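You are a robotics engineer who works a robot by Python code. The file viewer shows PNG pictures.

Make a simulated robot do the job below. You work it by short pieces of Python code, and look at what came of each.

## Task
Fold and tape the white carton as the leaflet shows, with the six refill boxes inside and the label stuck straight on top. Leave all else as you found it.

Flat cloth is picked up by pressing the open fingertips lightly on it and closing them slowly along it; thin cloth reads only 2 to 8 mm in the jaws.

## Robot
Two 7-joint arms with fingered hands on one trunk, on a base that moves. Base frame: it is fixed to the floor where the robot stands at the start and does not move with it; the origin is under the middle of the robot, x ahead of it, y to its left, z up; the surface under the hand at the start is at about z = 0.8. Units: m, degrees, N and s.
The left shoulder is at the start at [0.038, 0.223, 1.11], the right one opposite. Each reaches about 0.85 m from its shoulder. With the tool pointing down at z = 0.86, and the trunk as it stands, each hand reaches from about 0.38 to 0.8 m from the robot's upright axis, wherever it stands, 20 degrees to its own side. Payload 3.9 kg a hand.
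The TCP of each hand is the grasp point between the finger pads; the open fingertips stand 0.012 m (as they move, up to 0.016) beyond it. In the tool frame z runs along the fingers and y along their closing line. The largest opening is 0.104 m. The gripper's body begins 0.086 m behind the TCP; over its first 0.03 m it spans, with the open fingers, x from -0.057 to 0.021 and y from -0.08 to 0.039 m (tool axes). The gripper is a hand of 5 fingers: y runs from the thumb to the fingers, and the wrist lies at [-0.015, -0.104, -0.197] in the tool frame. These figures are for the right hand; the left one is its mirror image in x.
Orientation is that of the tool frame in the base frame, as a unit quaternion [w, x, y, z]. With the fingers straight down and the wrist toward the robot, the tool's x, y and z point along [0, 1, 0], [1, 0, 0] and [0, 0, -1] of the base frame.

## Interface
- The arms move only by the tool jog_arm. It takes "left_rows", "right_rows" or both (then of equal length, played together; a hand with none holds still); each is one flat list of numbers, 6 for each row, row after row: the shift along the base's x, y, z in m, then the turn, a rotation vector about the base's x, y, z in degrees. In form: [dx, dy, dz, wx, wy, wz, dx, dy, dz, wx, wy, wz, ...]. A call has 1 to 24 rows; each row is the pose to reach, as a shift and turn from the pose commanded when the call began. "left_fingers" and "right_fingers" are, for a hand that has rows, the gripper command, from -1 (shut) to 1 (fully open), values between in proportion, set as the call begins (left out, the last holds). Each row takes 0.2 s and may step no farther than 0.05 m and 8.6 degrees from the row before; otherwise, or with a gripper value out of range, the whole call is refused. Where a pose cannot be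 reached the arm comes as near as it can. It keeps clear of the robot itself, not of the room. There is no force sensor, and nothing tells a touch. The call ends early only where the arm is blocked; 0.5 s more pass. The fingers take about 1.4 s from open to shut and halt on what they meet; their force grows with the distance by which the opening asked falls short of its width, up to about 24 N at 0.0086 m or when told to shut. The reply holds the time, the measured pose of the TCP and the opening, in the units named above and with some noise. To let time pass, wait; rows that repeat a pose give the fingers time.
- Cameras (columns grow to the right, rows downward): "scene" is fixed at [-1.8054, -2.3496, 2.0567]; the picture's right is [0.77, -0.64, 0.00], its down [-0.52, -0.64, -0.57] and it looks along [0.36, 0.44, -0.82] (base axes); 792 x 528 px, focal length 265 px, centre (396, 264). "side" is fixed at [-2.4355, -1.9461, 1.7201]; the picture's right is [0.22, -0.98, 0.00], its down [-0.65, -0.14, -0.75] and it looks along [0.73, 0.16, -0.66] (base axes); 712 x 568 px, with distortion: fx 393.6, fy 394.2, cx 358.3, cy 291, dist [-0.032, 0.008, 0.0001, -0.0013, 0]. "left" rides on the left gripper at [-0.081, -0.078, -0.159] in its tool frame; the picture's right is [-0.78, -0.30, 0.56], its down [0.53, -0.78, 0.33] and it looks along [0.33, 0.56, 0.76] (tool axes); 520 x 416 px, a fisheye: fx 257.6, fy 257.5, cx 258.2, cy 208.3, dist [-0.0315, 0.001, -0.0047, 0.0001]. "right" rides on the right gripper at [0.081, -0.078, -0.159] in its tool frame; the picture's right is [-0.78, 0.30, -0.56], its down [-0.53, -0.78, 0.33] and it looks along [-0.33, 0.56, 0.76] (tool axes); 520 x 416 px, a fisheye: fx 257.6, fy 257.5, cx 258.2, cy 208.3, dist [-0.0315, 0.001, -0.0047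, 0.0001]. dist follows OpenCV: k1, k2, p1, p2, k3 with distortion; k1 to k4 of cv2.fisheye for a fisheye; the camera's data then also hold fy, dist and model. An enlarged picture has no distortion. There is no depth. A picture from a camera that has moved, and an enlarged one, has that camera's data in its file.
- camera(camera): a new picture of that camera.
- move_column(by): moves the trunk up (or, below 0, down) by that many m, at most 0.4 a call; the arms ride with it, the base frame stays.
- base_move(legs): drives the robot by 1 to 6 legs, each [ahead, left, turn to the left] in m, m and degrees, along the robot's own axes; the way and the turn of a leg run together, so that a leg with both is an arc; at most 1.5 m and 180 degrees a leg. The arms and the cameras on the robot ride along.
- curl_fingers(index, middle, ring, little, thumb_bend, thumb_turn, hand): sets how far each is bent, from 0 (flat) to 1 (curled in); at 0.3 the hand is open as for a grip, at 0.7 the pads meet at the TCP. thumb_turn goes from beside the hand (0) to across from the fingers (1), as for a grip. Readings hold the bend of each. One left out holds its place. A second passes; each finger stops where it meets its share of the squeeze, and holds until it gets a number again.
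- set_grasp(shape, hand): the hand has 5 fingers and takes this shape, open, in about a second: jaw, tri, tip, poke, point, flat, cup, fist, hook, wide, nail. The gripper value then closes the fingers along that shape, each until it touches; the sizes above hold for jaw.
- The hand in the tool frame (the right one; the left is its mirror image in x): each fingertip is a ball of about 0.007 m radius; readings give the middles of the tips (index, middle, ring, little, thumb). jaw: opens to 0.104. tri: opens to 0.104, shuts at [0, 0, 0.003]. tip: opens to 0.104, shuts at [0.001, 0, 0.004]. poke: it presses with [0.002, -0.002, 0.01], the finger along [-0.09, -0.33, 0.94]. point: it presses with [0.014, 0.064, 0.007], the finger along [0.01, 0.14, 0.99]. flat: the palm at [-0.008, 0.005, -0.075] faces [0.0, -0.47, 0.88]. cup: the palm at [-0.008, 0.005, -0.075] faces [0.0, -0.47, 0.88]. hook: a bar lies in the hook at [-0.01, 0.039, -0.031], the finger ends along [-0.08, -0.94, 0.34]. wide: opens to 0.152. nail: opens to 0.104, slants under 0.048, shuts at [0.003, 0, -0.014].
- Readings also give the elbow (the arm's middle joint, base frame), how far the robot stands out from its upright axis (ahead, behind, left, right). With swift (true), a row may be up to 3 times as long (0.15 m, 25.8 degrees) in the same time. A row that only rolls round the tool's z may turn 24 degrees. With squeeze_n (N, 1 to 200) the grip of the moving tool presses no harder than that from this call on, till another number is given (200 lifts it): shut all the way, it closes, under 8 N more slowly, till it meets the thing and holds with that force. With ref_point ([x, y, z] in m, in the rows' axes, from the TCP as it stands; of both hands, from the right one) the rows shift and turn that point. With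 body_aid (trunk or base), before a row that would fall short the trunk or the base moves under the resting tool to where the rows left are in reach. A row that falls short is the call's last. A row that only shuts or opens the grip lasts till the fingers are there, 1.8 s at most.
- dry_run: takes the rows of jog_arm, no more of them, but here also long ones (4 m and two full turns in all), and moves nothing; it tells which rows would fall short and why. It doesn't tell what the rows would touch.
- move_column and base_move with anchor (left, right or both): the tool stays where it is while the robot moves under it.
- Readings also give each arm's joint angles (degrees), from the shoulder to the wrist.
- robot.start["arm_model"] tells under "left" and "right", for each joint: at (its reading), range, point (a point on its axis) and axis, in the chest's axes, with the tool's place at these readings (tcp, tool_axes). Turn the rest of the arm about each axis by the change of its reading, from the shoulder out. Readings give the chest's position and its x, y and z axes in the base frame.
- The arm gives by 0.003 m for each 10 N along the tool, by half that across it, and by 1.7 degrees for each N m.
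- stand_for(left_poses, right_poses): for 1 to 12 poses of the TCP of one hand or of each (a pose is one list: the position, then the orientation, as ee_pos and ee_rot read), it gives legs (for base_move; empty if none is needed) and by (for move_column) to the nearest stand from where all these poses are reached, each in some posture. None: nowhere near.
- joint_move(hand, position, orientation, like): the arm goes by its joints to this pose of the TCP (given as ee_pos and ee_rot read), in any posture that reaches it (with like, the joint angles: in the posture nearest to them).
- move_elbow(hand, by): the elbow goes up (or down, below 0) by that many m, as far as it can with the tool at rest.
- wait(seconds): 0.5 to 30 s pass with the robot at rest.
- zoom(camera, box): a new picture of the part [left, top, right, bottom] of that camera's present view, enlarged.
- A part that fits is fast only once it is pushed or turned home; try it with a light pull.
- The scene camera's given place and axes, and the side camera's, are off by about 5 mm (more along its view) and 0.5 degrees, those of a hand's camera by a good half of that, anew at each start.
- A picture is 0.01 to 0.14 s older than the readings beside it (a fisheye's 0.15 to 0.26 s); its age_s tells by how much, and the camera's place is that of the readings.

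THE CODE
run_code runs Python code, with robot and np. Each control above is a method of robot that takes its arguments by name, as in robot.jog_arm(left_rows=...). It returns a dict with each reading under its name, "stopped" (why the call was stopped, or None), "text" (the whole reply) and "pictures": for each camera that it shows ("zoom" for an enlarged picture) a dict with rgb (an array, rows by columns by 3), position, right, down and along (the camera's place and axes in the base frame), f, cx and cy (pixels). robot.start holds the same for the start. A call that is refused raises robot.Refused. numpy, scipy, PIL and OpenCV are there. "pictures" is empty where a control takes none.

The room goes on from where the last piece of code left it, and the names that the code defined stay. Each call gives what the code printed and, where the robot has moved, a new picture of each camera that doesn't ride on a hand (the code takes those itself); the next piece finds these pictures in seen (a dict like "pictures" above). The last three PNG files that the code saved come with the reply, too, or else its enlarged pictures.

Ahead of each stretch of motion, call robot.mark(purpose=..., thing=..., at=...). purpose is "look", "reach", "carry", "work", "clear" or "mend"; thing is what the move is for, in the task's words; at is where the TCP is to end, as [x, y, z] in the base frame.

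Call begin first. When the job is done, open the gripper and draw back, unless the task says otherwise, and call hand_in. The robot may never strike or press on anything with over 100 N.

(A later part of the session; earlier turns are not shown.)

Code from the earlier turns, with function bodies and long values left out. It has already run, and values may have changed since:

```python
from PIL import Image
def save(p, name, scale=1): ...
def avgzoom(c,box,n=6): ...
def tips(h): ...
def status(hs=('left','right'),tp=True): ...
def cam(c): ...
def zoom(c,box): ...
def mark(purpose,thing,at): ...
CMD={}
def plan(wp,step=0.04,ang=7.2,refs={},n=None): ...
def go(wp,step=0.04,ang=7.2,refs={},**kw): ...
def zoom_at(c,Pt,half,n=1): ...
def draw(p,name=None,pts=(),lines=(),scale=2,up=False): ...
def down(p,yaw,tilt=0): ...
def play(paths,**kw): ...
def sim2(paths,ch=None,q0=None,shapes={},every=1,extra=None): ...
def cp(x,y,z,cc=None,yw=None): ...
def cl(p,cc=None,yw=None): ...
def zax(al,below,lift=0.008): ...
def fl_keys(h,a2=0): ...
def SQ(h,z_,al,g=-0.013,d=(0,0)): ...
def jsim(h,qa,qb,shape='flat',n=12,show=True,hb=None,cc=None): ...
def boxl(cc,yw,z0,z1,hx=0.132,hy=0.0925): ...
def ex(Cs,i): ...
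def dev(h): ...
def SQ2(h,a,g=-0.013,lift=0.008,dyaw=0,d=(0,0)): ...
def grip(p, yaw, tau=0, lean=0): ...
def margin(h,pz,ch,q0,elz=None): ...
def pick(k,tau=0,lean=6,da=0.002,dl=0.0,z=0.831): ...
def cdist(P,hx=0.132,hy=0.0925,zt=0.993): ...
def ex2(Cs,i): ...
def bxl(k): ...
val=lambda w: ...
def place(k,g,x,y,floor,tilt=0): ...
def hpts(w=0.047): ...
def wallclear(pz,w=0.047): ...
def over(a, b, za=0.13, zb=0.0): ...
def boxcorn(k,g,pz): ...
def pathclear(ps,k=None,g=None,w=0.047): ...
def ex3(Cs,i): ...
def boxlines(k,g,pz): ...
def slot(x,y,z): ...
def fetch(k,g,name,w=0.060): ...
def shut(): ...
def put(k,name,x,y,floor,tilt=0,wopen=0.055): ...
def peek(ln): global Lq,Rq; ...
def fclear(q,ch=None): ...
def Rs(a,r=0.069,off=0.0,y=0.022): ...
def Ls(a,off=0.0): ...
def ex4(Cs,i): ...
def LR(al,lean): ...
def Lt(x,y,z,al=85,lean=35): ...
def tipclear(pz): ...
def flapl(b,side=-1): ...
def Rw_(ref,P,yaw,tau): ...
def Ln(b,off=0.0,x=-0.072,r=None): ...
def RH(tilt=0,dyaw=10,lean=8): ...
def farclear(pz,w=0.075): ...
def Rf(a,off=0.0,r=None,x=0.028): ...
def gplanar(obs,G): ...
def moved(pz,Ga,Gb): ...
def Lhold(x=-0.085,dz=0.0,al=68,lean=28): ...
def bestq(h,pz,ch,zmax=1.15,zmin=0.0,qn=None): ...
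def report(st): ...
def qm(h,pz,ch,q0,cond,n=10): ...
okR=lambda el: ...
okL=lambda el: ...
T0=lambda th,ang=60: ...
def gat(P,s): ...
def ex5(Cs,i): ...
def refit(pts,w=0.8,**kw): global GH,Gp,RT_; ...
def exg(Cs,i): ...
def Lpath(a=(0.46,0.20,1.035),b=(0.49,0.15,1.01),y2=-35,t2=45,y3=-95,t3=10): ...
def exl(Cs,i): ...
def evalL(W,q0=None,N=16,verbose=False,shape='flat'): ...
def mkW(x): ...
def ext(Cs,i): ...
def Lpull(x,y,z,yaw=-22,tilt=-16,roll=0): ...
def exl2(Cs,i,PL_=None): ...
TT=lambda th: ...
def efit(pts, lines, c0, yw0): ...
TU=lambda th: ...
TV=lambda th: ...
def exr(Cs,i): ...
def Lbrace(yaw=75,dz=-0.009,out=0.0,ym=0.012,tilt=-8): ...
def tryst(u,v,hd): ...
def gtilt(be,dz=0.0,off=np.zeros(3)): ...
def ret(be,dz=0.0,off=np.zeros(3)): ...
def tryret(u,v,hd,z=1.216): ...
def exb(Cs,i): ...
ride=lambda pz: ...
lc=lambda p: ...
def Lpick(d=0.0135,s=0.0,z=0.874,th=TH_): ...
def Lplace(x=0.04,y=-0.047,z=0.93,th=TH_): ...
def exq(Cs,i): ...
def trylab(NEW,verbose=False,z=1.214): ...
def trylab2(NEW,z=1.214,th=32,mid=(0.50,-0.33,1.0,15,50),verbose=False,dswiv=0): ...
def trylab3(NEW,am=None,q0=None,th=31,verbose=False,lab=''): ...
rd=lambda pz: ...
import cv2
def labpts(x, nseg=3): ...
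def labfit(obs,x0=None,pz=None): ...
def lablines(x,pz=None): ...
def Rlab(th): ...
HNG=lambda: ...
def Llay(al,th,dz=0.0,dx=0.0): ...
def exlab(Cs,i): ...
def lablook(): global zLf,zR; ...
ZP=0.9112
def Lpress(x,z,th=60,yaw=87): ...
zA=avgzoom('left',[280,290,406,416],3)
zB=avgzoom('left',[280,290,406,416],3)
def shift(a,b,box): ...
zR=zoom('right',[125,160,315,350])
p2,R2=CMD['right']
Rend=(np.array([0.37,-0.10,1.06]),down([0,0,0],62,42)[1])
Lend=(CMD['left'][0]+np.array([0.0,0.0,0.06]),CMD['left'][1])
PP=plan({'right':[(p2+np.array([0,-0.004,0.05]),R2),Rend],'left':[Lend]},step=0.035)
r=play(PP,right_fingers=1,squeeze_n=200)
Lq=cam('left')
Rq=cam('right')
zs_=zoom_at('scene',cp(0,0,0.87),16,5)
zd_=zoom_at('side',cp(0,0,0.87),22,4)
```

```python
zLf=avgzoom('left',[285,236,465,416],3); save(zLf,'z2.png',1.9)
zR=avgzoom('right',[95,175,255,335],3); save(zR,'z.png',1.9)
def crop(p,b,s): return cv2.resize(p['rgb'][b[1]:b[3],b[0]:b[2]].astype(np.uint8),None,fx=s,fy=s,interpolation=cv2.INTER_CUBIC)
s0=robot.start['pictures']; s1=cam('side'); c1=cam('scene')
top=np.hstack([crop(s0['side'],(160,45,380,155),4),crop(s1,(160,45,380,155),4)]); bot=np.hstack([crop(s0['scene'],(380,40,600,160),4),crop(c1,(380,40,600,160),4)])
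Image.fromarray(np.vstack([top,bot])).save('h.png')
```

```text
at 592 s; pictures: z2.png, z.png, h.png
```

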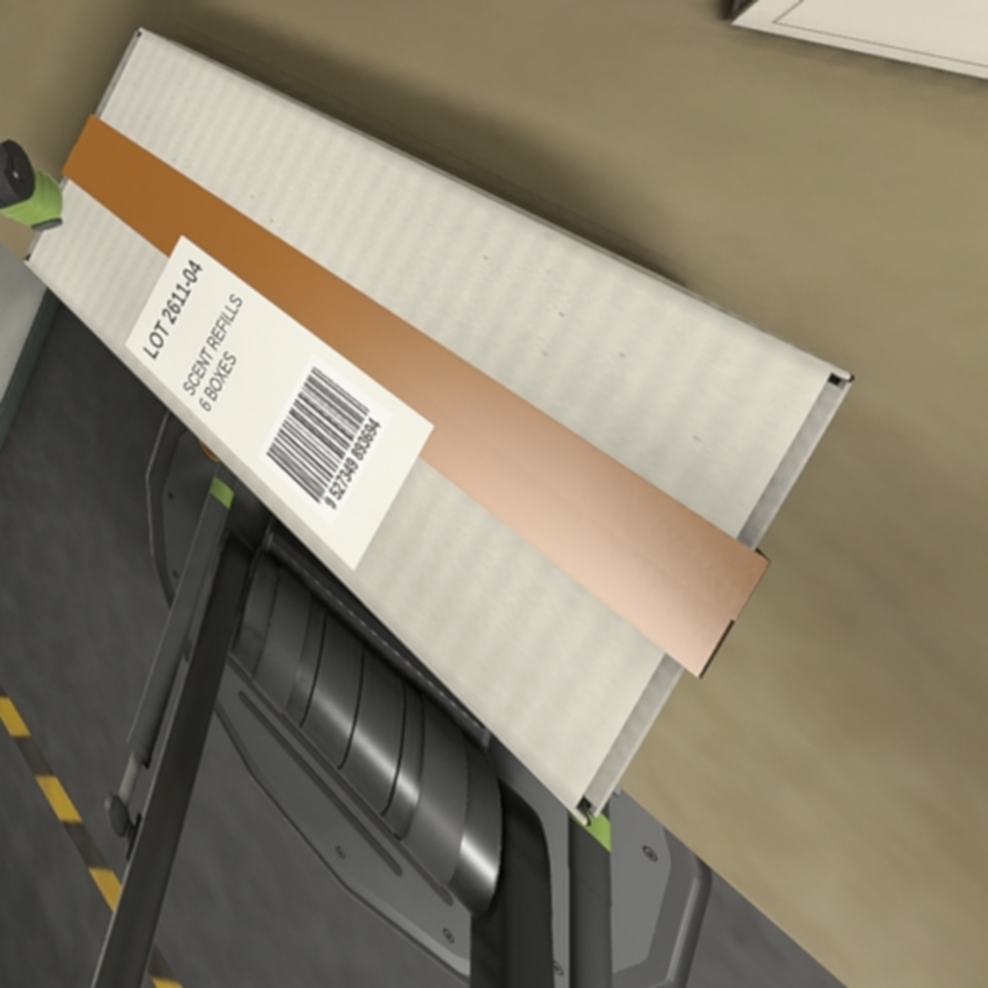

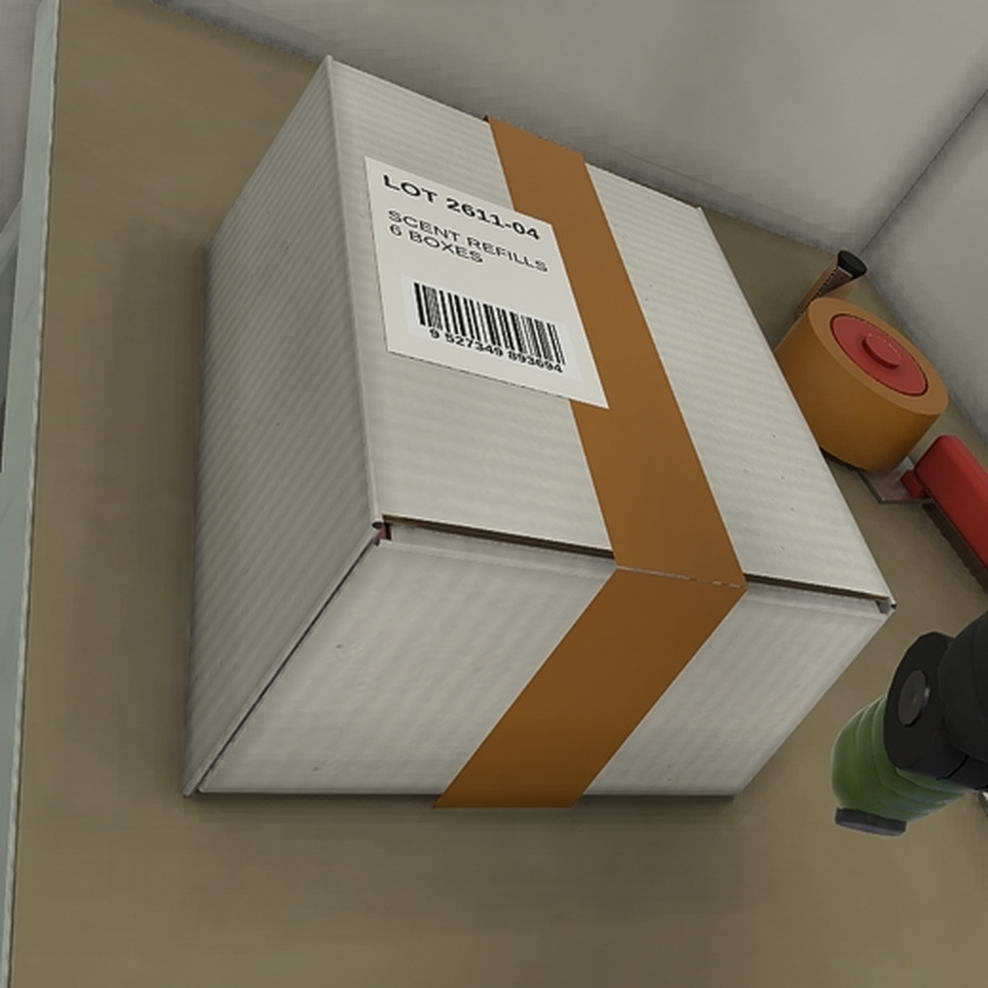

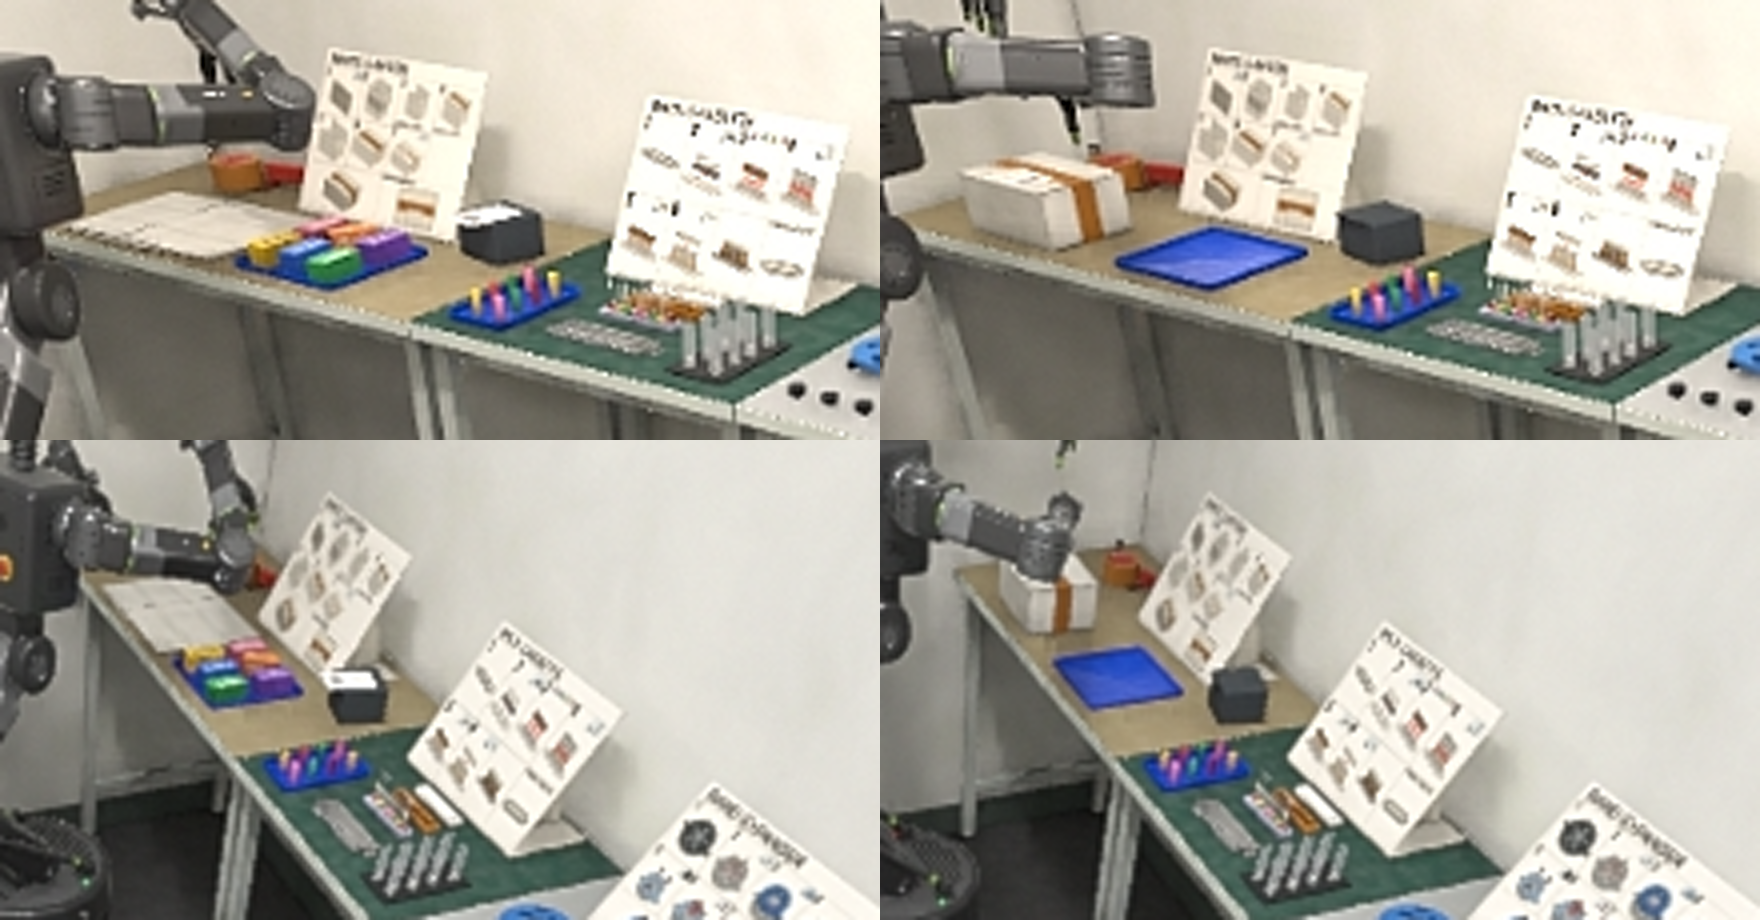

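```python
Hm=cv2.getPerspectiveTransform(np.float32([[139,29],[853,377],[587,825],[25,259]]),np.float32([[-.131,.092],[.131,.092],[.131,-.092],[-.131,-.092]]))
lp=cv2.perspectiveTransform(np.float32([[[182,236],[433,427],[355,569],[125,343]]]),Hm)[0]; d=(lp[1]+lp[2]-lp[0]-lp[3])/2
print(lp.round(4),'centre',lp.mean(0).round(4),'angle',np.degrees(np.arctan2(d[1],d[0])).round(2))
a=avgzoom('side',[150,10,310,150],2); import time; time.sleep(1.0); b=avgzoom('side',[150,10,310,150],2)
df=cv2.GaussianBlur(np.abs(a['rgb'].astype(float)-b['rgb'].astype(float)).mean(2),(0,0),1.5); print(df.max(),np.unravel_index(df.argmax(),df.shape),np.median(df))
Image.fromarray(np.hstack([b['rgb'].astype(np.uint8),np.repeat(np.clip(df*12,0,255).astype(np.uint8)[...,None],3,2)])).save('h.png')
```

```text
[[-0.054  -0.0087]
 [ 0.0605 -0.0097]
 [ 0.0605 -0.0843]
 [-0.0551 -0.0842]] centre [ 0.003  -0.0467] angle -0.26
9.404592938617123 (np.int64(119), np.int64(178)) 0.6403669193946893
at 596 s; pictures: h.png
```

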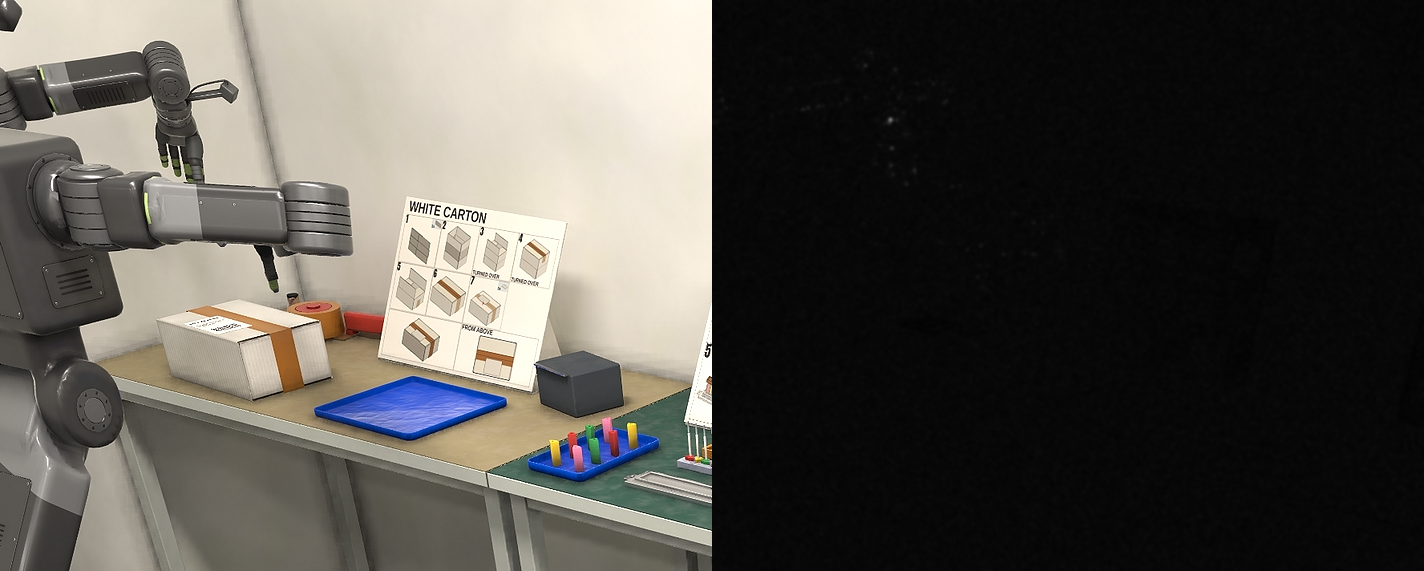

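Request:
hand_in()

```text
Handed in.
```

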